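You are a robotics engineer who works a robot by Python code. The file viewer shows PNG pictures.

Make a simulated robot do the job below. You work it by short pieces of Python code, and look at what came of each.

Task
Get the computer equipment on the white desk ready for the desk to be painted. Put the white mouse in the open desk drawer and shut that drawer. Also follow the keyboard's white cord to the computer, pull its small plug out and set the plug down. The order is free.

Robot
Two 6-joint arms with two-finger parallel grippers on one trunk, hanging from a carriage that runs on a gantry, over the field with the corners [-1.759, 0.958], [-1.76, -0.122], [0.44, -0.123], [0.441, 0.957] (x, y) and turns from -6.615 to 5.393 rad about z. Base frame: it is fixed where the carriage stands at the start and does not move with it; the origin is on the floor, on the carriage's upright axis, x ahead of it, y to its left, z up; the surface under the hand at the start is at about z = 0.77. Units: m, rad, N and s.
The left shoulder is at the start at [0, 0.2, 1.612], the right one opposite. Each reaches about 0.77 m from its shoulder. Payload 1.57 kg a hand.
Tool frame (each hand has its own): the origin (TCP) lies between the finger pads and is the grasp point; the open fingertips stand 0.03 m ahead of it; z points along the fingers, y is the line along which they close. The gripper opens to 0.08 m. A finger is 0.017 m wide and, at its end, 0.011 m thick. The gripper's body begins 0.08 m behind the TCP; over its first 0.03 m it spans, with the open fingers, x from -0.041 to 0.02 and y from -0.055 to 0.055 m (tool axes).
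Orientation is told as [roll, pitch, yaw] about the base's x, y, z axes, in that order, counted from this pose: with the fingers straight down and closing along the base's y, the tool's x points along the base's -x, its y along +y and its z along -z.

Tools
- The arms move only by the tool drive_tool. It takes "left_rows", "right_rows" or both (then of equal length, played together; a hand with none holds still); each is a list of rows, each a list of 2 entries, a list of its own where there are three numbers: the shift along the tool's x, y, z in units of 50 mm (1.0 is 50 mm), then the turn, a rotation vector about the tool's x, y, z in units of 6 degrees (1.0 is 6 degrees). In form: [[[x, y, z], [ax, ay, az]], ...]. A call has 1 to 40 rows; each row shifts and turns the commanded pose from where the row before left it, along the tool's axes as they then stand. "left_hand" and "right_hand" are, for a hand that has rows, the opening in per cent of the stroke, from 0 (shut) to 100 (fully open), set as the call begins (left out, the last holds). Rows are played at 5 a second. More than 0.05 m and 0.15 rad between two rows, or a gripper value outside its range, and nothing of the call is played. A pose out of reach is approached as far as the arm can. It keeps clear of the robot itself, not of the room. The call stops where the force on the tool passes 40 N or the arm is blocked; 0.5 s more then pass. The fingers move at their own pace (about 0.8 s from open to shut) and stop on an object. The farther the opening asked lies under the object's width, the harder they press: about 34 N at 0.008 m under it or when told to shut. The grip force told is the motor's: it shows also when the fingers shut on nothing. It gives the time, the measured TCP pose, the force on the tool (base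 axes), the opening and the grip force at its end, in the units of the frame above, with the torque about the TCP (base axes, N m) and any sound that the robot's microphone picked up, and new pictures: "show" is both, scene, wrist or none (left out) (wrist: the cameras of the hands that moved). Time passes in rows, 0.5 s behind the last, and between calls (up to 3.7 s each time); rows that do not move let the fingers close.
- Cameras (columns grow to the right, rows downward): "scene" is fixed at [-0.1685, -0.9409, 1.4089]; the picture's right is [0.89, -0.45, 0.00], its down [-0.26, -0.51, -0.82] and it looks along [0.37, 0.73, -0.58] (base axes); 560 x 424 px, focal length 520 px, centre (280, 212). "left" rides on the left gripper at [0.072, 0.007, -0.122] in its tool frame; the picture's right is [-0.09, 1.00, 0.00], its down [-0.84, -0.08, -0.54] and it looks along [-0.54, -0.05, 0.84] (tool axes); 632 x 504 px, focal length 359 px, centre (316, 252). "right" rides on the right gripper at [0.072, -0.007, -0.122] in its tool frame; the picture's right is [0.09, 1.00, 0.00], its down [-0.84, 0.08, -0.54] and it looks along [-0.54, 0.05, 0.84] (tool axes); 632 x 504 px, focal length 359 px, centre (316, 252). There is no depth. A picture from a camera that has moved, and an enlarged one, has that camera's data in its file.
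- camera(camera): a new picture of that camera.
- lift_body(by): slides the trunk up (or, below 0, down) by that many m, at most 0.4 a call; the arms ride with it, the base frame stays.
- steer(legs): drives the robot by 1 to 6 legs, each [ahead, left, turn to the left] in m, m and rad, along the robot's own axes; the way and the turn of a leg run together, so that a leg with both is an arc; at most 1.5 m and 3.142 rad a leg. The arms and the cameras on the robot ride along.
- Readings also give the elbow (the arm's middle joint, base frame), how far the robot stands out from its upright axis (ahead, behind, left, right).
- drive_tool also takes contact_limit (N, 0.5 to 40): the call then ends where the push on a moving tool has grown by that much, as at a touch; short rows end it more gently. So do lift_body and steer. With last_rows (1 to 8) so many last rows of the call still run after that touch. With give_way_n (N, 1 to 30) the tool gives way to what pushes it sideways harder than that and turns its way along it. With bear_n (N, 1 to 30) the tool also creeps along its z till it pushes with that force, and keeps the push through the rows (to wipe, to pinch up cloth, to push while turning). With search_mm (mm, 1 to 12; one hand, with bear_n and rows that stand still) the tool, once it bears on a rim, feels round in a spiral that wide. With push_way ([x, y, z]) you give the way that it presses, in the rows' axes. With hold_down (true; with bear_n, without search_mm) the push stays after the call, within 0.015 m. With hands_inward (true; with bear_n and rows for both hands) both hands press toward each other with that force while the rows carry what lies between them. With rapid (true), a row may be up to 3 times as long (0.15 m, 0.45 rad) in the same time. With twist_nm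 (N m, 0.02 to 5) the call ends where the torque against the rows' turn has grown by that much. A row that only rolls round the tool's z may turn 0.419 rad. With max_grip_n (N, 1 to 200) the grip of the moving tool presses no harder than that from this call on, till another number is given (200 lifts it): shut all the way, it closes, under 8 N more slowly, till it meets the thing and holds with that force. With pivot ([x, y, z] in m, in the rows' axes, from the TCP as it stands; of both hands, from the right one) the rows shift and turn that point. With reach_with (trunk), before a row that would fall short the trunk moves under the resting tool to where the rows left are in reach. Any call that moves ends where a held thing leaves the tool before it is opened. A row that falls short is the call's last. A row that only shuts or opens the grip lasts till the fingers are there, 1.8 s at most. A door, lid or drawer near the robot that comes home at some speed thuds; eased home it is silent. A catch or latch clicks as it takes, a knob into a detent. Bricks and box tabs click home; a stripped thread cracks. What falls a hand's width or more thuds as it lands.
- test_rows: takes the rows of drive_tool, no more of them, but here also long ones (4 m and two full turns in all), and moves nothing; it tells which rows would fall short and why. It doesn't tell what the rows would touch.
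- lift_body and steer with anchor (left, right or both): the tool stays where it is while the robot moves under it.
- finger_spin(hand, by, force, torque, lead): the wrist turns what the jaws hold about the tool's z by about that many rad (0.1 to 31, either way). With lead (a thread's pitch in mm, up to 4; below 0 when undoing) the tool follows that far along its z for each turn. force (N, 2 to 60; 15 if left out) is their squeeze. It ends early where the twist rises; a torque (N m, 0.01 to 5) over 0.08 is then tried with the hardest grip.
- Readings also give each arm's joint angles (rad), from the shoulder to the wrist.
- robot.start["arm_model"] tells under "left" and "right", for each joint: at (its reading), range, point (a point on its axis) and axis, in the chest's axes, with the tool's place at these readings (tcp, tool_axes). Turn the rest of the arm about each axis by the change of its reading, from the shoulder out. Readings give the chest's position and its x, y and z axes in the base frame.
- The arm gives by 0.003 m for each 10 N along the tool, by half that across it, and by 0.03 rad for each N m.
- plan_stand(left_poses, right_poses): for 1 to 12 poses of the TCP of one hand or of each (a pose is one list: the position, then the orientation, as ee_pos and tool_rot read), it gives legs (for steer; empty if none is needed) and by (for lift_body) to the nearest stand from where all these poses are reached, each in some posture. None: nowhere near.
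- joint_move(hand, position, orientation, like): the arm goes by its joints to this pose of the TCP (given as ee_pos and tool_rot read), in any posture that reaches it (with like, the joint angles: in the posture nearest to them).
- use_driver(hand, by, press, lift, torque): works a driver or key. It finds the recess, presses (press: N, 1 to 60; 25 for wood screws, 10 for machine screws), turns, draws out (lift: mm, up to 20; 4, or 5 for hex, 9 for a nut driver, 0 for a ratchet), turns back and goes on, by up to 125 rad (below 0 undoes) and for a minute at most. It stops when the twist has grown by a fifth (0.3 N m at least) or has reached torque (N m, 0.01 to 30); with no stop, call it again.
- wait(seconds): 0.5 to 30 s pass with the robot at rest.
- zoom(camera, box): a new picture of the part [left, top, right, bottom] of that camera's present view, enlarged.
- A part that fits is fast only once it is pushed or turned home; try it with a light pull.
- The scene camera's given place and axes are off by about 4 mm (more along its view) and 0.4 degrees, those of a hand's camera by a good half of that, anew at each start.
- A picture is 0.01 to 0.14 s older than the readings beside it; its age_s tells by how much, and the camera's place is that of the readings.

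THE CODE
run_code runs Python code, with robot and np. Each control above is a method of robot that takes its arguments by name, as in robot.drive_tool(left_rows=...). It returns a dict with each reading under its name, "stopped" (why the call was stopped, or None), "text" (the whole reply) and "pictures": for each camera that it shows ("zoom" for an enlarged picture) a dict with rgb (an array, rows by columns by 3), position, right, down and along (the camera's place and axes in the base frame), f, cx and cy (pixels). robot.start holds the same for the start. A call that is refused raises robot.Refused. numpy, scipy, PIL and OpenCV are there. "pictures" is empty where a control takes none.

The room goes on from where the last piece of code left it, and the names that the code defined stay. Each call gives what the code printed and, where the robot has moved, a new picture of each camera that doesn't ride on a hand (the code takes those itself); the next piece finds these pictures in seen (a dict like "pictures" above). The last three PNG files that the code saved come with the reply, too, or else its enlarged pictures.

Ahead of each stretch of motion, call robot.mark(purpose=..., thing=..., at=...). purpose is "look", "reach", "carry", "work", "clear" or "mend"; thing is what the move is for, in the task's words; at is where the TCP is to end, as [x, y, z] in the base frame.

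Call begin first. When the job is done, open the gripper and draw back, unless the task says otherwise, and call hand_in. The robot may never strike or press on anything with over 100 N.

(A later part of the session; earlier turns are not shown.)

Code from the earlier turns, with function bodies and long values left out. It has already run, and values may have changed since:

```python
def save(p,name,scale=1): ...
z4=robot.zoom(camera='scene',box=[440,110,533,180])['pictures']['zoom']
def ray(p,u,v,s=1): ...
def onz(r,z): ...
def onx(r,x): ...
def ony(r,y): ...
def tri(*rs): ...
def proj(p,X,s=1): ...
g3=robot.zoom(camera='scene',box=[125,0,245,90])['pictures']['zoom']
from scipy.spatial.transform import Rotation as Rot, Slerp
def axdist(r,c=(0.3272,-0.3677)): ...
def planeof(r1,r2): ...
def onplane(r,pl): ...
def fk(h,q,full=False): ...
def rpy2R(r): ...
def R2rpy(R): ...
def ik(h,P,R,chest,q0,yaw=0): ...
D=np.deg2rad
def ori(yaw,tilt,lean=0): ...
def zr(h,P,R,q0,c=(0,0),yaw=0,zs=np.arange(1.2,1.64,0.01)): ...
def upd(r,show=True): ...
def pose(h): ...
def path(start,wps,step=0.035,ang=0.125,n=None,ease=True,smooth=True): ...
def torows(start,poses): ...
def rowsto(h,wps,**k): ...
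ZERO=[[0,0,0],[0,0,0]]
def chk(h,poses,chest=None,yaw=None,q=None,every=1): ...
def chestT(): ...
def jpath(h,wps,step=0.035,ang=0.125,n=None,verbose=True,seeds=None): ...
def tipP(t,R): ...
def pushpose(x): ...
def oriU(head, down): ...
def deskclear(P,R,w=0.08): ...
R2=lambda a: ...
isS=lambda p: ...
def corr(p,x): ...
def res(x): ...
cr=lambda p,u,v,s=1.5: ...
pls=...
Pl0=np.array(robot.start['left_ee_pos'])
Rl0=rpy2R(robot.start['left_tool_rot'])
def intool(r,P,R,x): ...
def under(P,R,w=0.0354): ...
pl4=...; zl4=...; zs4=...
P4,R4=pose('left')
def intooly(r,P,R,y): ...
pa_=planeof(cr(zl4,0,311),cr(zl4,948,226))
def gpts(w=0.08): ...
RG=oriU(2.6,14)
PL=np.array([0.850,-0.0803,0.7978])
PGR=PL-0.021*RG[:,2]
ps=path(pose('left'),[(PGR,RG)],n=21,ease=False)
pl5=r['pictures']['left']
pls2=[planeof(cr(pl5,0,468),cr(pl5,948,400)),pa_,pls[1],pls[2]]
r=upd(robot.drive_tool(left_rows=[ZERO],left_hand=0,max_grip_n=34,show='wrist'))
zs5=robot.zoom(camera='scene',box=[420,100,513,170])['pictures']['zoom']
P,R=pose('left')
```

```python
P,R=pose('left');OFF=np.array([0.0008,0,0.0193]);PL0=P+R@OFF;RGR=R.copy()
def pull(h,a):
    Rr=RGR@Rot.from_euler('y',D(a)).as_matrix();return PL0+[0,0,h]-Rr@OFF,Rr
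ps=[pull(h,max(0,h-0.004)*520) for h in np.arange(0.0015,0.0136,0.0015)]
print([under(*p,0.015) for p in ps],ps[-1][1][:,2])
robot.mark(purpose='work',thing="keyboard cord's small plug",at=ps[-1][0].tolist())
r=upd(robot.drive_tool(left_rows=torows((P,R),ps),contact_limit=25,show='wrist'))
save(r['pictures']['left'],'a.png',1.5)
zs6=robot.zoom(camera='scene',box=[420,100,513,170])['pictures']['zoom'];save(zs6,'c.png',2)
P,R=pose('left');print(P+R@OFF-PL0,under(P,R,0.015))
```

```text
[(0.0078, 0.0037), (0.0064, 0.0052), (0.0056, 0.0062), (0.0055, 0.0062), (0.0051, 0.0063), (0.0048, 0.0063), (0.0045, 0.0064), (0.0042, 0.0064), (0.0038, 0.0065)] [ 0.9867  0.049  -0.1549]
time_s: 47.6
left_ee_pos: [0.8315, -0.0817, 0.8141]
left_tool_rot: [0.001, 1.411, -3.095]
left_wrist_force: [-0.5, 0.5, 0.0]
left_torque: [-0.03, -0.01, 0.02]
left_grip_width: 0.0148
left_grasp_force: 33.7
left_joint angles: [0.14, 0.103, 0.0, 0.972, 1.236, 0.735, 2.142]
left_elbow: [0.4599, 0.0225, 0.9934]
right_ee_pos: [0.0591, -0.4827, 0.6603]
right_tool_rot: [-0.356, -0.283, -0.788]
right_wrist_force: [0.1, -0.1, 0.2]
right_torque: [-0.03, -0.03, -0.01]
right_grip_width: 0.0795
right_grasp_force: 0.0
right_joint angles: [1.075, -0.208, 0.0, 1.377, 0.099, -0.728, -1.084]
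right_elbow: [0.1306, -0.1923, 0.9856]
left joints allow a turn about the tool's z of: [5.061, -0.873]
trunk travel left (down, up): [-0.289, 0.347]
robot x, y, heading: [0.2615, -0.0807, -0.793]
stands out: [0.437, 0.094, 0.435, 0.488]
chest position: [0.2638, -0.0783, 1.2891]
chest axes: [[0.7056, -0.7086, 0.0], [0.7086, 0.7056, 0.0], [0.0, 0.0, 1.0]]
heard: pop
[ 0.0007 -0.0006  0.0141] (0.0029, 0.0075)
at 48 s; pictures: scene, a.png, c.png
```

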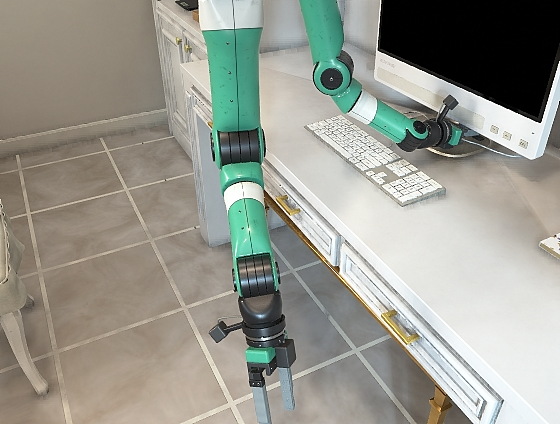

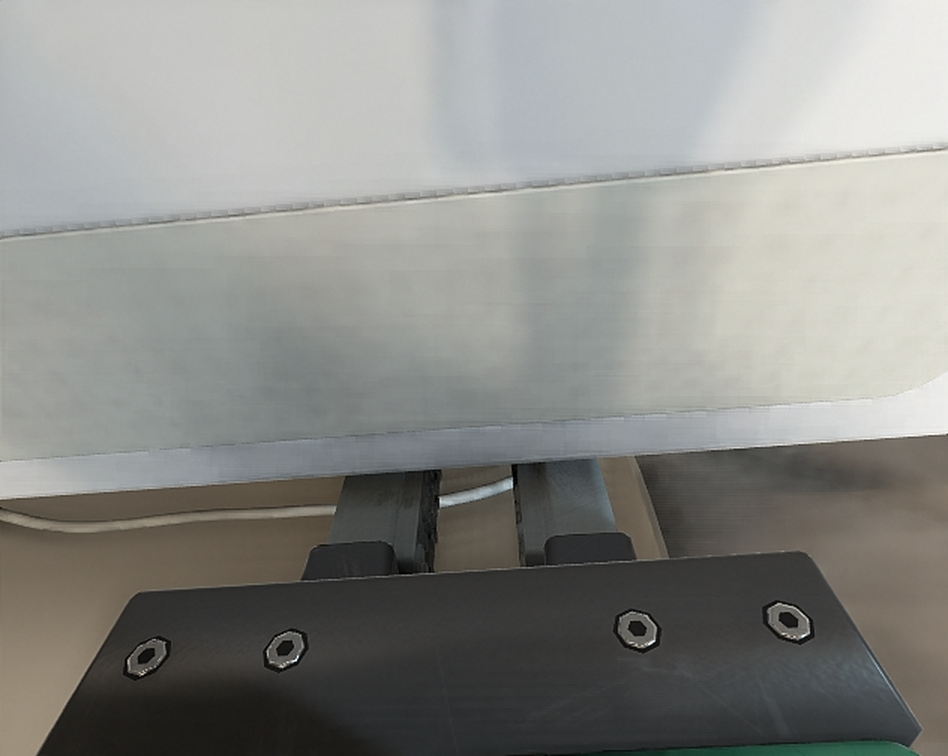

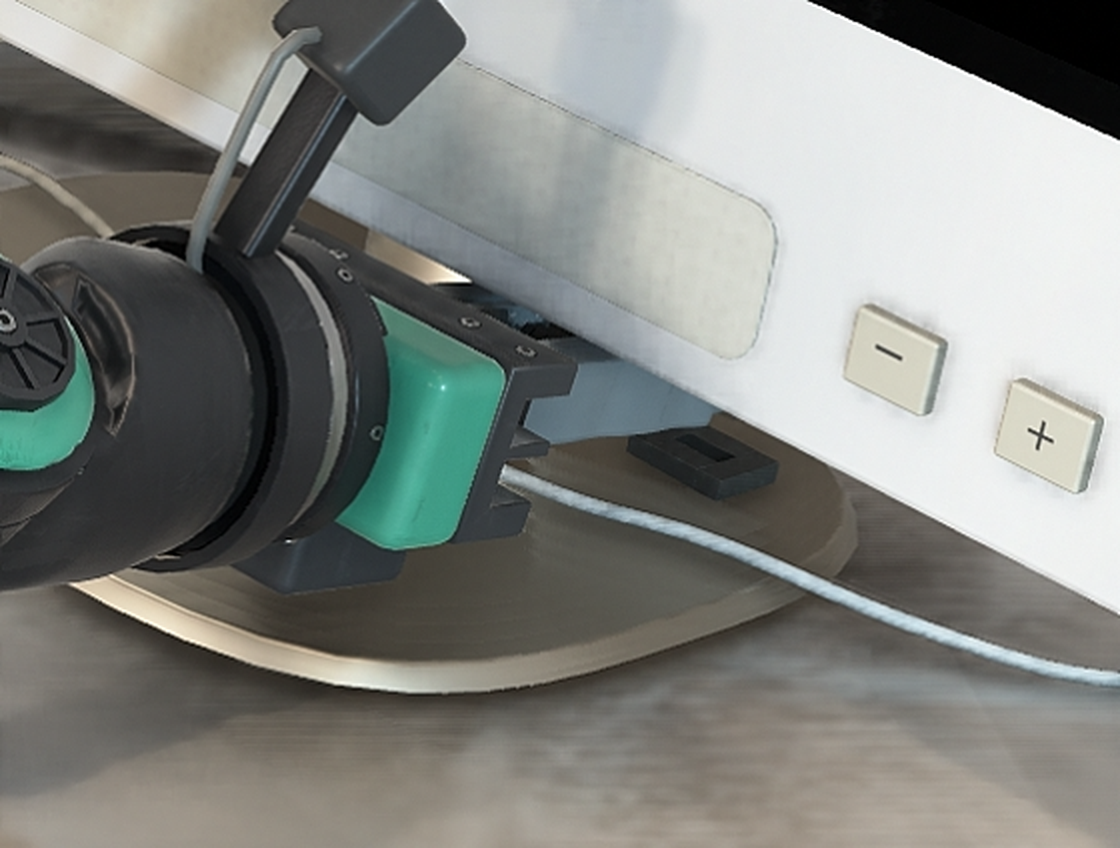

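```python
def pp(pt,Rr): return np.array(pt,float)-Rr@OFF,Rr
wps=[pp([0.83,-0.087,0.811],oriU(2.6,10)),pp([0.80,-0.106,0.807],oriU(2.6,13)),pp([0.745,-0.148,0.806],oriU(3,21))]
ps=path(pose('left'),wps,step=0.0049,ease=False)
RS=oriU(8,66);fin=[pp([0.715,-0.17,0.803],oriU(5,42)),pp([0.70,-0.18,0.795],RS)]
ps2=path(wps[-1],fin)
print(len(ps),[under(*p,0.015) for p in (ps+ps2)[::2]]);chk('left',ps[::4]+ps2)
t=robot.test_rows(left_rows=torows(pose('left'),ps+ps2))['text'];print(t)
if robot.test_rows(left_rows=torows(pose('left'),ps))['text'].startswith('every'):
    robot.mark(purpose='carry',thing="keyboard cord's small plug",at=pp([0.70,-0.18,0.785],RS)[0].tolist())
    r=upd(robot.drive_tool(left_rows=torows(pose('left'),ps),contact_limit=5,show='wrist'))
    pl7=r['pictures']['left'];save(pl7,'a.png',1.5)
    zl7=robot.zoom(camera='left',box=[237,140,395,266])['pictures']['zoom'];save(zl7,'b.png',1.5)
    zs7=robot.zoom(camera='scene',box=[410,90,550,196])['pictures']['zoom'];save(zs7,'c.png',2)
    P7,R7=pose('left')
```

```text
26 [(0.0035, 0.0078), (0.0051, 0.0081), (0.0068, 0.0085), (0.0088, 0.0088), (0.0113, 0.0089), (0.0135, 0.0094), (0.0153, 0.0162), (0.0173, 0.0157), (0.0196, 0.0152), (0.0222, 0.0148), (0.025, 0.0146), (0.0279, 0.0144), (0.0308, 0.0144), (0.0351, 0.0141), (0.0494, 0.021), (0.0632, 0.0175), (0.0569, 0.0136), (0.0413, 0.0114)]
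0 [ 0.8267 -0.0827  0.8141] [0.13 0.09 0.99 1.26 0.74 2.12] 0.0 0.88
1 [ 0.8085 -0.0889  0.8134] [0.07 0.04 1.07 1.35 0.78 2.05] 0.0 0.95
2 [ 0.7921 -0.0989  0.8114] [-0.01  0.02  1.12  1.45  0.83  1.97] 0.0 1.03
3 [ 0.7763 -0.1102  0.8106] [-0.08  0.    1.17  1.56  0.88  1.9 ] 0.0 1.11
4 [ 0.7607 -0.1215  0.8106] [-0.16 -0.01  1.23  1.66  0.95  1.82] 0.0 1.06
5 [ 0.7453 -0.1334  0.811 ] [-0.23 -0.02  1.27  1.76  1.01  1.75] 0.0 0.99
6 [ 0.7304 -0.1458  0.8119] [-0.3  -0.01  1.31  1.84  1.08  1.7 ] 0.0 0.92
7 [ 0.7231 -0.1519  0.8127] [-0.32 -0.01  1.36  1.92  1.12  1.63] 0.0 0.89
8 [ 0.7163 -0.1574  0.8137] [-0.33 -0.01  1.43  2.03  1.16  1.53] 0.0 0.83
9 [ 0.7075 -0.1647  0.8148] [-0.33 -0.    1.52  2.18  1.23  1.4 ] 0.0 0.68
10 [ 0.7013 -0.1702  0.8153] [-0.31  0.02  1.58  2.32  1.3   1.29] 0.0 0.54
11 [ 0.6976 -0.1741  0.8152] [-0.27  0.05  1.62  2.45  1.37  1.2 ] 0.0 0.42
12 [ 0.6945 -0.1775  0.8147] [-0.23  0.09  1.64  2.56  1.45  1.13] 0.0 0.3
13 [ 0.6923 -0.18    0.8138] [-0.18  0.13  1.65  2.67  1.52  1.06] 0.0 0.19
14 [ 0.6916 -0.181   0.8129] [-0.15  0.16  1.64  2.74  1.56  1.03] 0.0 0.12
15 [ 0.6915 -0.1812  0.8123] [-0.13  0.17  1.63  2.78  1.59  1.01] 0.0 0.08
every row is in reach
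time_s: 53.5
left_ee_pos: [0.7275, -0.149, 0.8108]
left_tool_rot: [-0.006, 1.209, -3.096]
left_wrist_force: [-0.3, 0.3, -0.7]
left_torque: [-0.04, -0.03, 0.03]
left_grip_width: 0.0148
left_grasp_force: 33.8
left_joint angles: [-0.318, -0.012, 0.0, 1.314, 1.847, 1.096, 1.693]
left_elbow: [0.4162, 0.0355, 0.9877]
right_ee_pos: [0.0591, -0.4826, 0.6603]
right_tool_rot: [-0.356, -0.283, -0.788]
right_wrist_force: [0.1, 0.0, 0.6]
right_torque: [0.02, -0.01, 0.01]
right_grip_width: 0.0795
right_grasp_force: 0.1
right_joint angles: [1.075, -0.208, 0.0, 1.377, 0.099, -0.728, -1.084]
right_elbow: [0.1306, -0.1923, 0.9856]
left joints allow a turn about the tool's z of: [4.712, -1.222]
trunk travel left (down, up): [-0.289, 0.347]
robot x, y, heading: [0.2615, -0.0807, -0.793]
stands out: [0.411, 0.094, 0.314, 0.488]
chest position: [0.2638, -0.0783, 1.2891]
chest axes: [[0.7056, -0.7086, 0.0], [0.7086, 0.7056, 0.0], [0.0, 0.0, 1.0]]
at 53 s; pictures: scene, a.png, b.png, c.png
```

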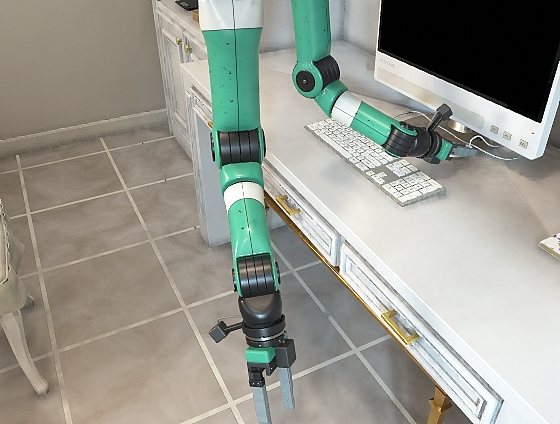

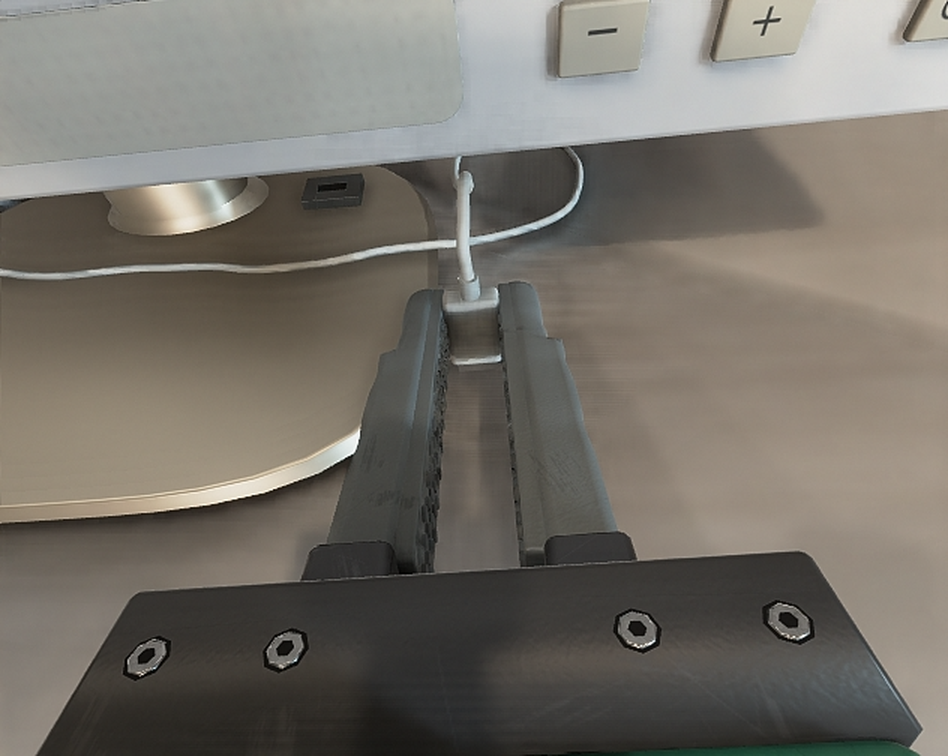

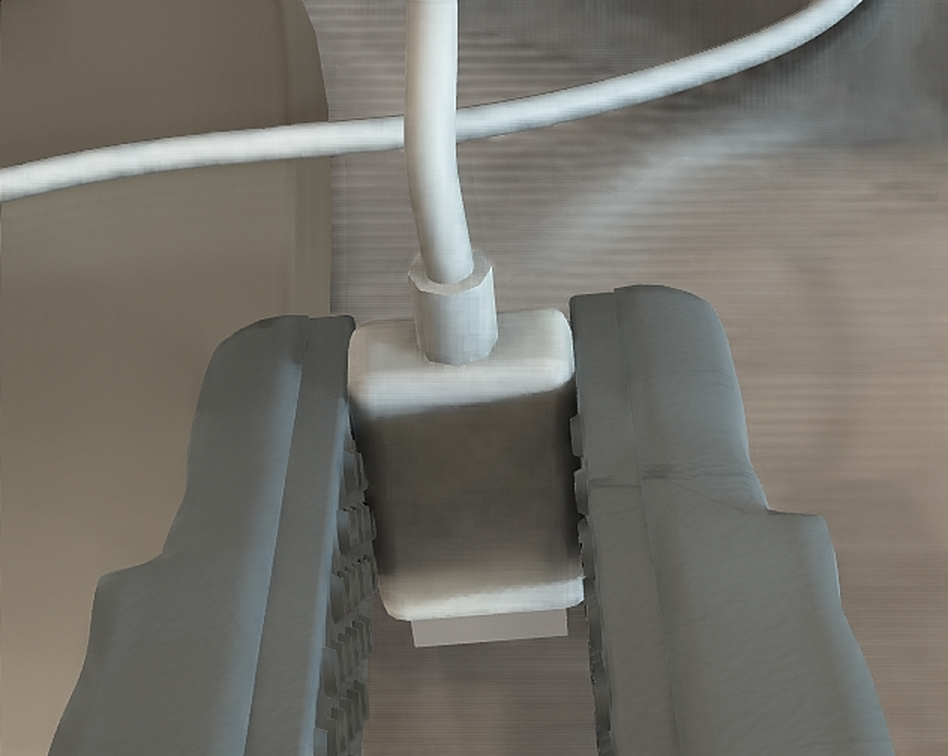

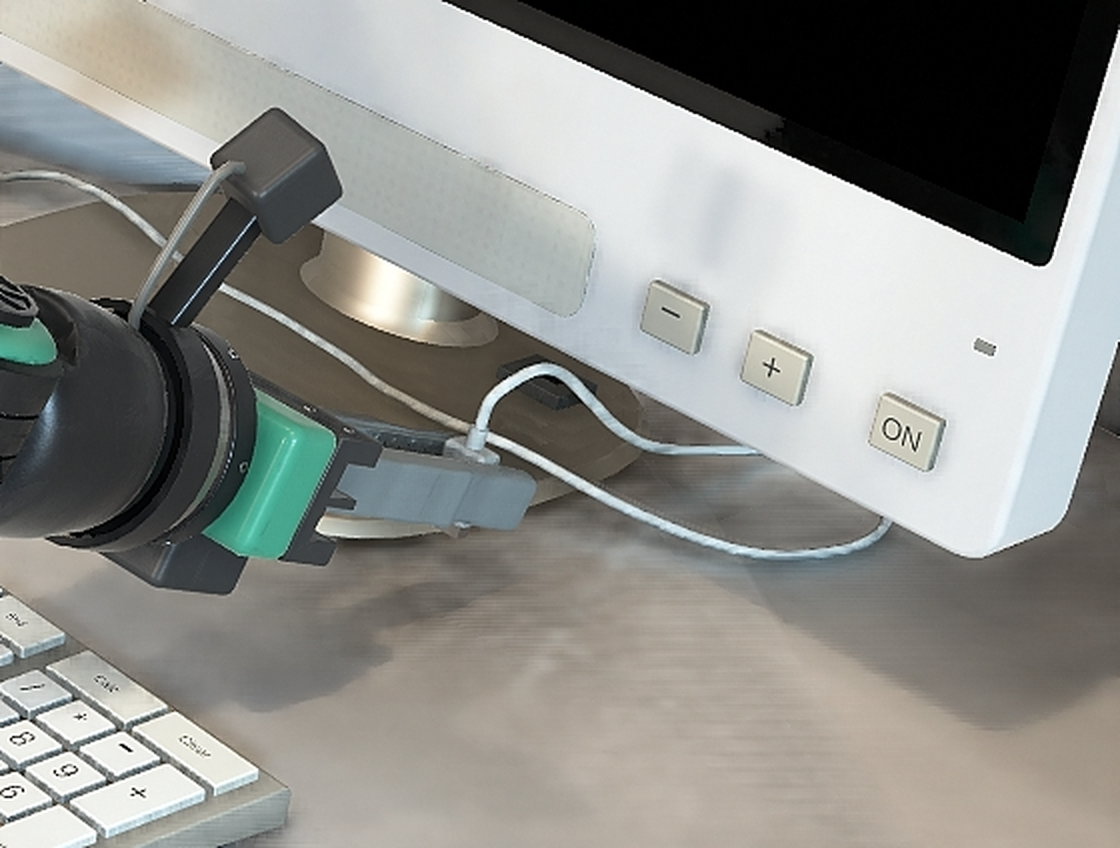

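```python
RS=oriU(8,64)
fin=[pp([0.722,-0.168,0.802],oriU(5,42)),pp([0.71,-0.178,0.793],RS)]
ps=path(pose('left'),fin)+[pp([0.71,-0.178,z],RS) for z in (0.789,0.7865,0.7852)]
print([under(*p,0.015) for p in ps])
rows=torows(pose('left'),ps);t=robot.test_rows(left_rows=rows)['text'];print(t)
if t.startswith('every'):
    robot.mark(purpose='carry',thing="keyboard cord's small plug",at=ps[-1][0].tolist())
    r=upd(robot.drive_tool(left_rows=rows,show='wrist'))
    save(r['pictures']['left'],'a.png',1.5)
    zl8=robot.zoom(camera='left',box=[237,140,395,266])['pictures']['zoom'];save(zl8,'b.png',1.5)
    zs8=robot.zoom(camera='scene',box=[410,90,550,196])['pictures']['zoom'];save(zs8,'c.png',2)
    print(under(*pose('left'),0.015))
```

```text
[(0.0351, 0.013), (0.0391, 0.0214), (0.0455, 0.0202), (0.0516, 0.0187), (0.0569, 0.0168), (0.0623, 0.0146), (0.052, 0.0121), (0.042, 0.0103), (0.0368, 0.0093), (0.0368, 0.0053), (0.0368, 0.0028), (0.0368, 0.0015)]
every row is in reach
time_s: 56.2
left_ee_pos: [0.7011, -0.1782, 0.8022]
left_tool_rot: [0.004, 0.452, -2.993]
left_wrist_force: [-0.9, -0.9, -0.8]
left_torque: [0.01, -0.02, 0.02]
left_grip_width: 0.0148
left_grasp_force: 33.3
left_joint angles: [-0.122, 0.173, 0.0, 1.578, 2.752, 1.518, 1.031]
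left_elbow: [0.457, -0.0043, 0.9957]
right_ee_pos: [0.0591, -0.4827, 0.6603]
right_tool_rot: [-0.356, -0.283, -0.788]
right_wrist_force: [-0.1, -0.1, 0.2]
right_torque: [0.02, -0.03, 0.01]
right_grip_width: 0.0795
right_grasp_force: 0.1
right_joint angles: [1.075, -0.208, 0.0, 1.377, 0.099, -0.728, -1.084]
right_elbow: [0.1306, -0.1923, 0.9856]
left joints allow a turn about the tool's z of: [4.014, -1.92]
trunk travel left (down, up): [-0.289, 0.347]
robot x, y, heading: [0.2615, -0.0807, -0.793]
stands out: [0.41, 0.094, 0.27, 0.488]
chest position: [0.2638, -0.0783, 1.2891]
chest axes: [[0.7056, -0.7087, 0.0], [0.7087, 0.7056, 0.0], [0.0, 0.0, 1.0]]
(0.0362, 0.0014)
at 56 s; pictures: scene, a.png, b.png, c.png
```

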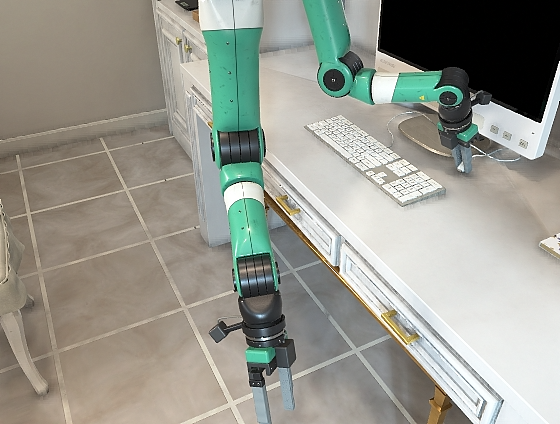

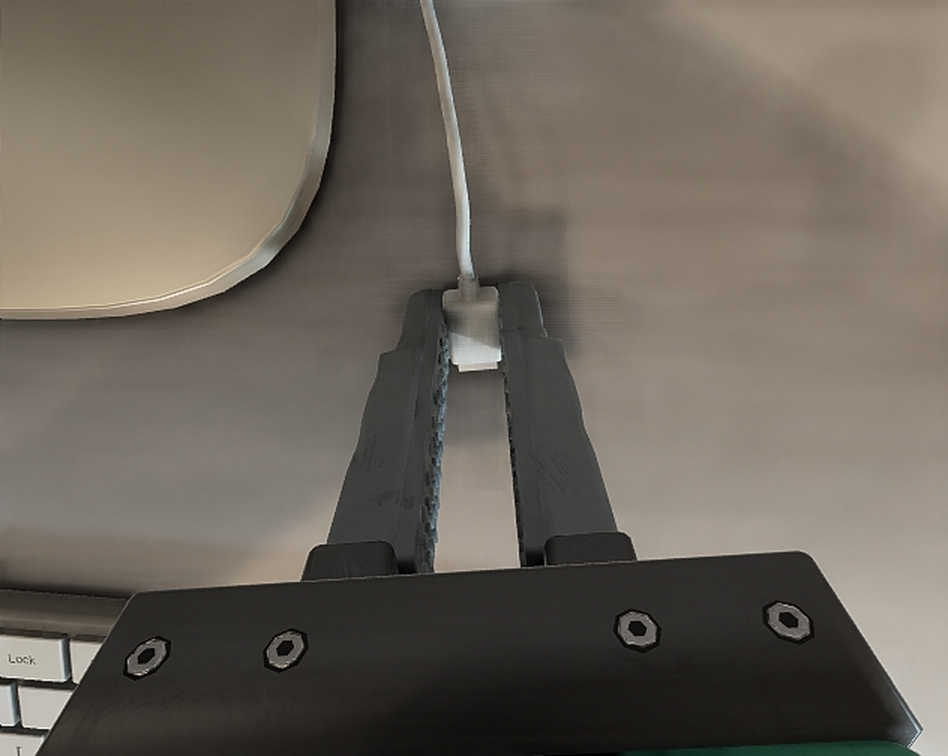

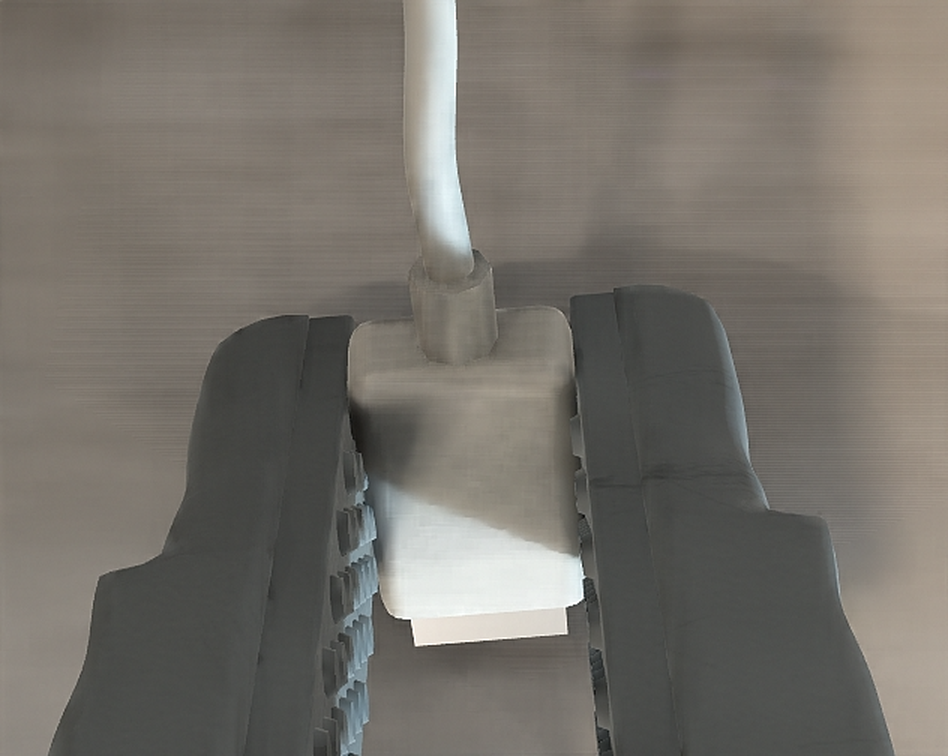

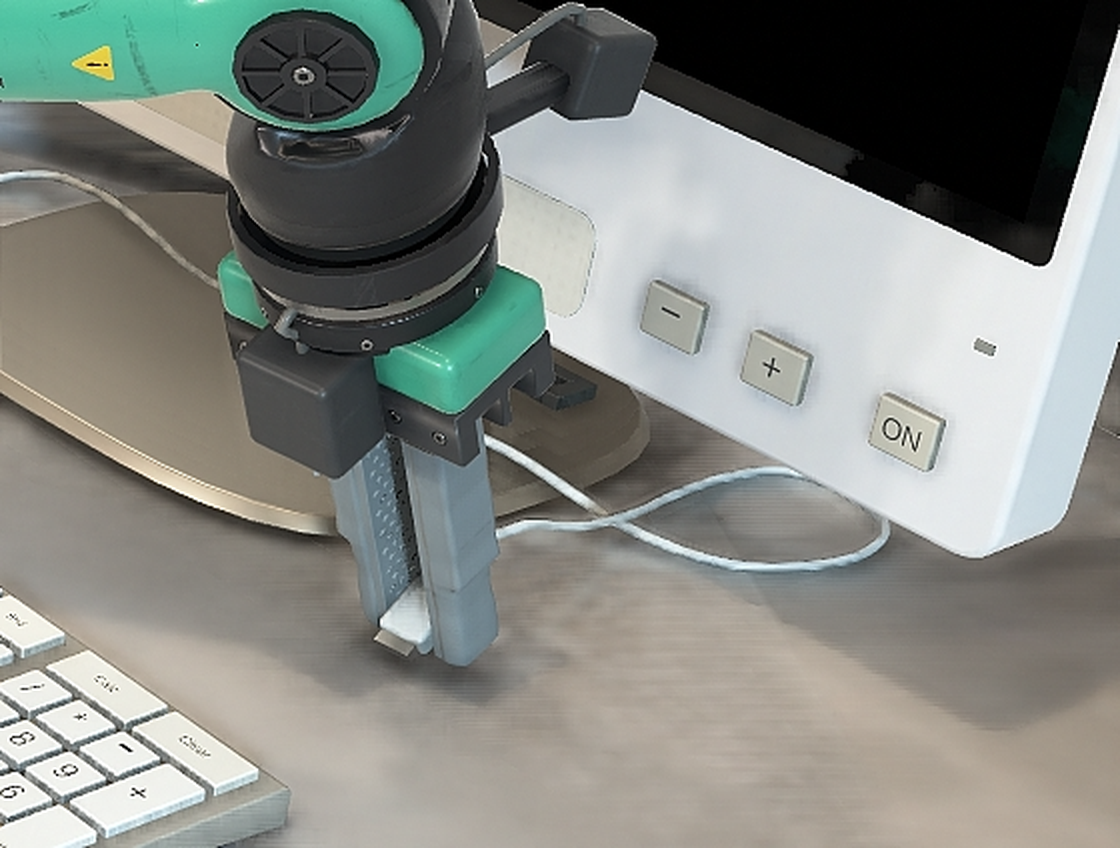

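```python
P,R=pose('left')
r=upd(robot.drive_tool(left_rows=rowsto('left',[(P+[0,0,-0.004],R)],n=4,ease=False),contact_limit=2.5),False)
print(r['stopped'],r['left_ee_pos'],r['left_wrist_force'])
P,R=pose('left')
out=[(P+[-0.012,0,0.035],oriU(8,61)),(np.array([0.62,-0.17,0.93]),oriU(5,40))]
ps=path((P,R),out,step=0.03);chk('left',ps);print([under(*p,0.06) for p in ps])
rows=[ZERO,ZERO,ZERO]+torows((P,R),ps);t=robot.test_rows(left_rows=rows)['text'];print(t)
if t.startswith('every'):
    robot.mark(purpose='clear',thing="keyboard cord's small plug",at=out[-1][0].tolist())
    r=upd(robot.drive_tool(left_rows=rows,left_hand=70,show='wrist'))
    pl9=r['pictures']['left'];save(pl9,'a.png',1.5)
    zs9=robot.zoom(camera='scene',box=[410,90,550,196])['pictures']['zoom'];save(zs9,'b.png',2)
    zc2=robot.zoom(camera='scene',box=[300,220,560,417])['pictures']['zoom'];save(zc2,'c.png',1.5)
```

```text
stopped in row 4 (left hand): the force on the tool changed by as much as was asked; the commanded pose now lies on the row's line, as far along as the tool got [0.7005, -0.1799, 0.8005] [0.9, 0.1, 0.0]
0 [ 0.6982 -0.1799  0.8089] [-0.13  0.17  1.61  2.74  1.54  1.04] 0.0 0.12
1 [ 0.6927 -0.1799  0.8252] [-0.16  0.15  1.68  2.71  1.59  1.03] 0.0 0.15
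2 [ 0.6825 -0.1797  0.8481] [-0.22  0.12  1.79  2.64  1.65  1.04] 0.0 0.22
3 [ 0.6701 -0.1786  0.8701] [-0.3   0.08  1.89  2.55  1.7   1.06] 0.0 0.31
4 [ 0.6556 -0.1765  0.8912] [-0.39  0.05  1.98  2.45  1.74  1.07] 0.0 0.26
5 [ 0.6389 -0.1735  0.9113] [-0.49  0.02  2.05  2.34  1.79  1.09] 0.0 0.22
6 [ 0.6266 -0.1712  0.9239] [-0.57 -0.    2.09  2.27  1.82  1.1 ] 0.0 0.18
7 [ 0.62 -0.17  0.93] [-0.61 -0.01  2.11  2.23  1.84  1.11] 0.0 0.17
[(0.0411, 0.0081), (0.0502, 0.0247), (0.0676, 0.0481), (0.078, 0.0708), (0.0913, 0.0929), (0.1071, 0.1141), (0.1189, 0.1276), (0.1252, 0.1342)]
every row is in reach
time_s: 61.0
left_ee_pos: [0.6208, -0.171, 0.9302]
left_tool_rot: [0.0, 0.864, -3.057]
left_wrist_force: [0.0, 0.5, 0.0]
left_torque: [0.0, 0.0, -0.04]
left_grip_width: 0.0557
left_grasp_force: 0.0
left_joint angles: [-0.604, -0.007, 0.0, 2.108, 2.236, 1.84, 1.098]
left_elbow: [0.4106, 0.0297, 0.9877]
right_ee_pos: [0.059, -0.4827, 0.6603]
right_tool_rot: [-0.356, -0.283, -0.788]
right_wrist_force: [0.9, 0.0, -0.1]
right_torque: [0.01, -0.01, 0.03]
right_grip_width: 0.0795
right_grasp_force: 0.1
right_joint angles: [1.075, -0.208, 0.0, 1.377, 0.098, -0.728, -1.084]
right_elbow: [0.1306, -0.1923, 0.9856]
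left joints allow a turn about the tool's z of: [4.014, -1.92]
trunk travel left (down, up): [-0.288, 0.348]
robot x, y, heading: [0.2615, -0.0807, -0.793]
stands out: [0.365, 0.094, 0.287, 0.488]
chest position: [0.2638, -0.0783, 1.2891]
chest axes: [[0.7056, -0.7086, 0.0], [0.7086, 0.7056, 0.0], [0.0, 0.0, 1.0]]
at 61 s; pictures: scene, a.png, b.png, c.png
```

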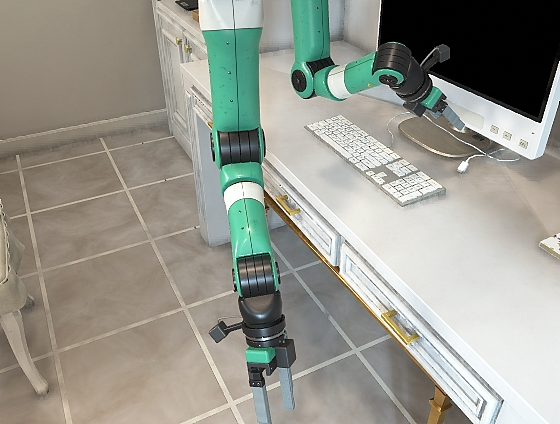

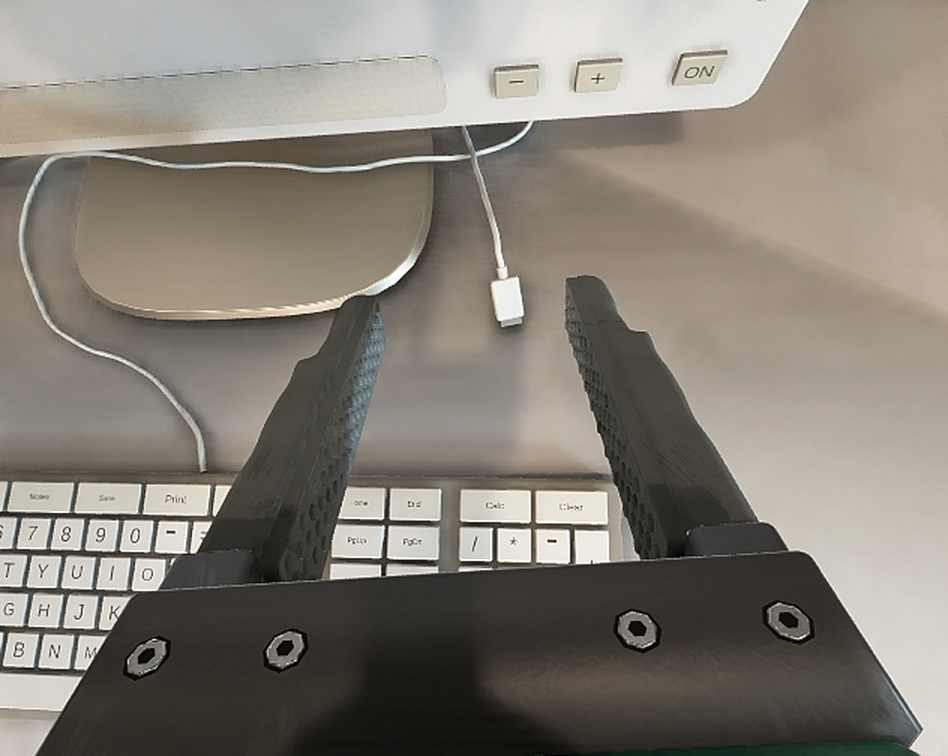

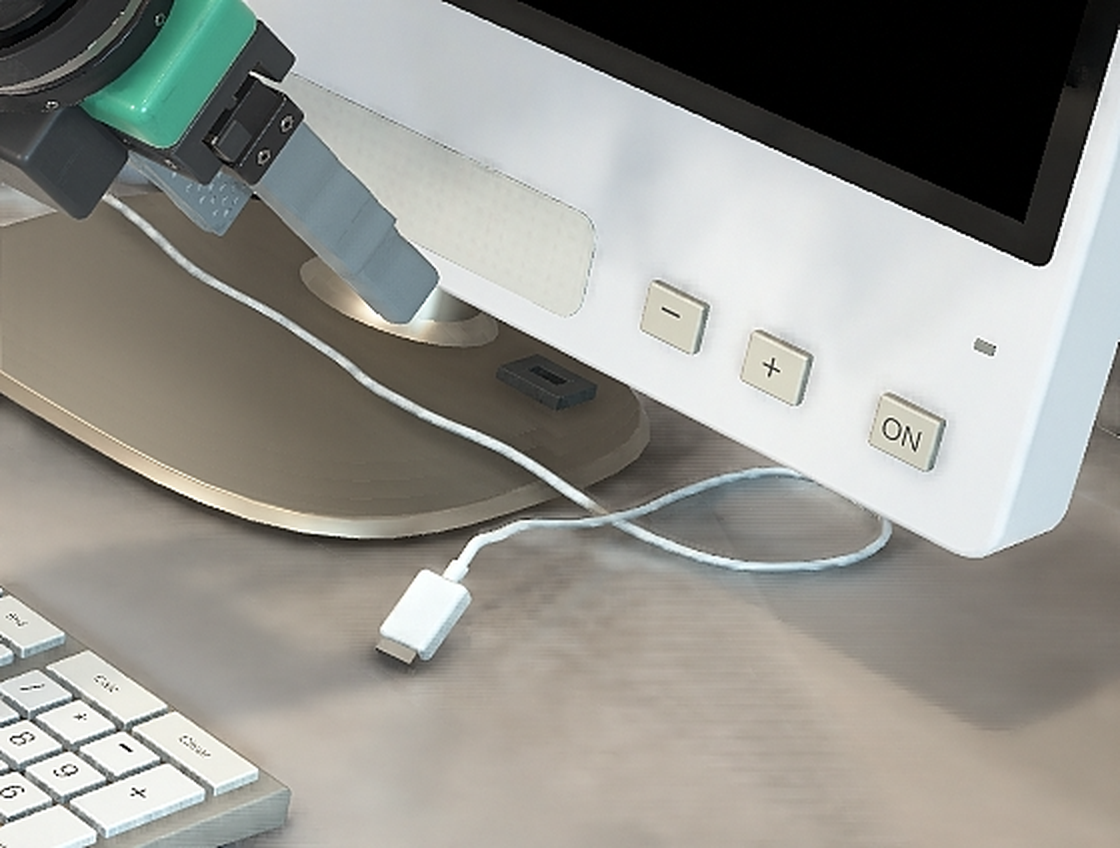

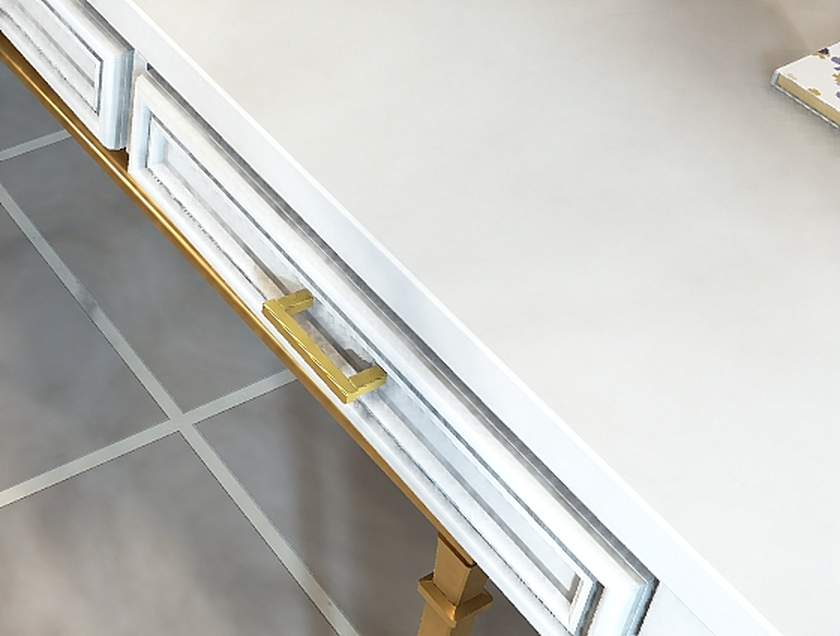

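```python
za=robot.zoom(camera='left',box=[285,150,390,234])['pictures']['zoom']
r=upd(robot.wait(seconds=2),False);print(r['text'][-200:])
zb=robot.zoom(camera='left',box=[285,150,390,234])['pictures']['zoom'];save(zb,'a.png',1.5)
zs10=robot.zoom(camera='scene',box=[410,90,550,196])['pictures']['zoom'];save(zs10,'b.png',2)
print('tongue',tri(cr(pl9,501,327),cr(zs9,376,648,2)),tri(cr(pl9,523,324),cr(zs9,411,664,2)))
print('neck',tri(cr(pl9,503,278),cr(zs9,451,578,2)))
print('foot rim bottom',onplane(cr(pl9,385,296),planeof(cr(zs9,340,537,2),cr(zs9,400,538,2))))
```

```text
x, y, heading: [0.2615, -0.0807, -0.793]
stands out: [0.365, 0.094, 0.287, 0.488]
chest position: [0.2638, -0.0783, 1.2891]
chest axes: [[0.7056, -0.7087, 0.0], [0.7087, 0.7056, 0.0], [0.0, 0.0, 1.0]]
tongue (array([ 0.6937, -0.1743,  0.7722]), [0.0007, 0.0007]) (array([ 0.6954, -0.1869,  0.7729]), [0.0008, 0.0008])
neck (array([ 0.7157, -0.1759,  0.7911]), [0.0013, 0.0013])
foot rim bottom [ 0.714  -0.1047  0.7707]
at 63 s; pictures: scene, a.png, b.png
```

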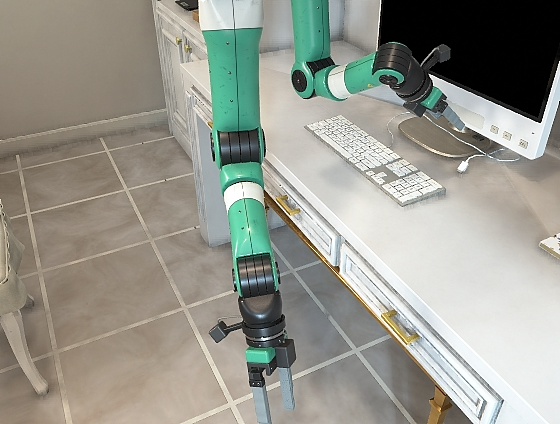

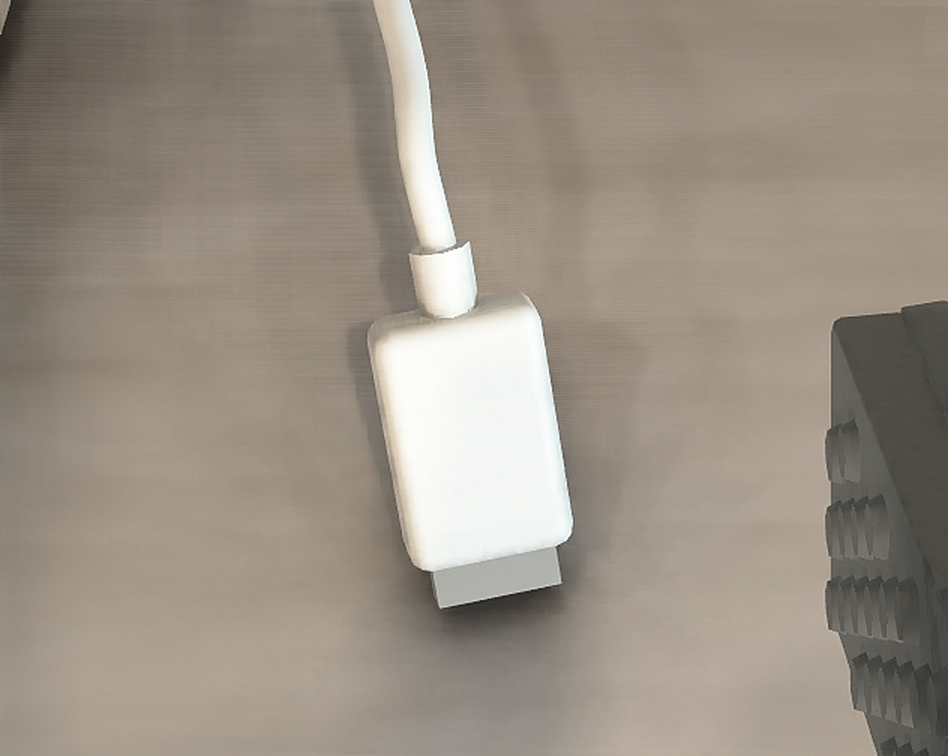

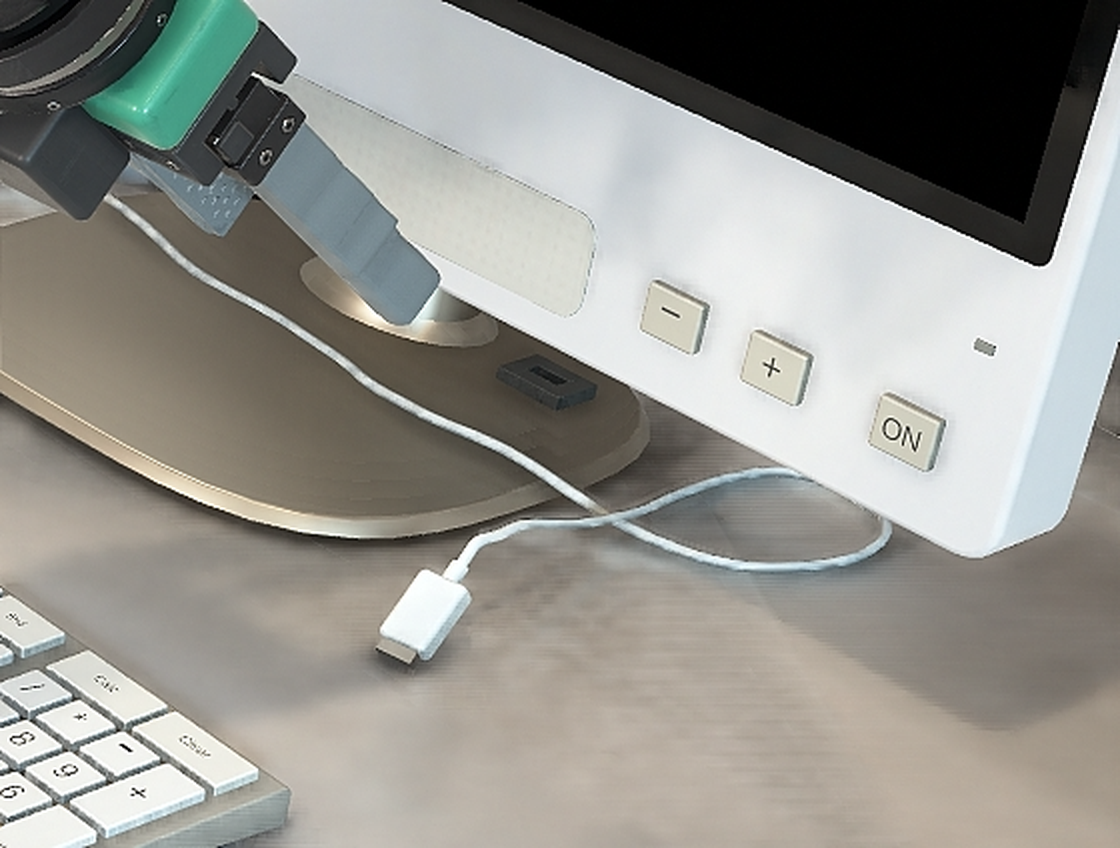

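Request:
hand_in()

```text
Handed in.
```

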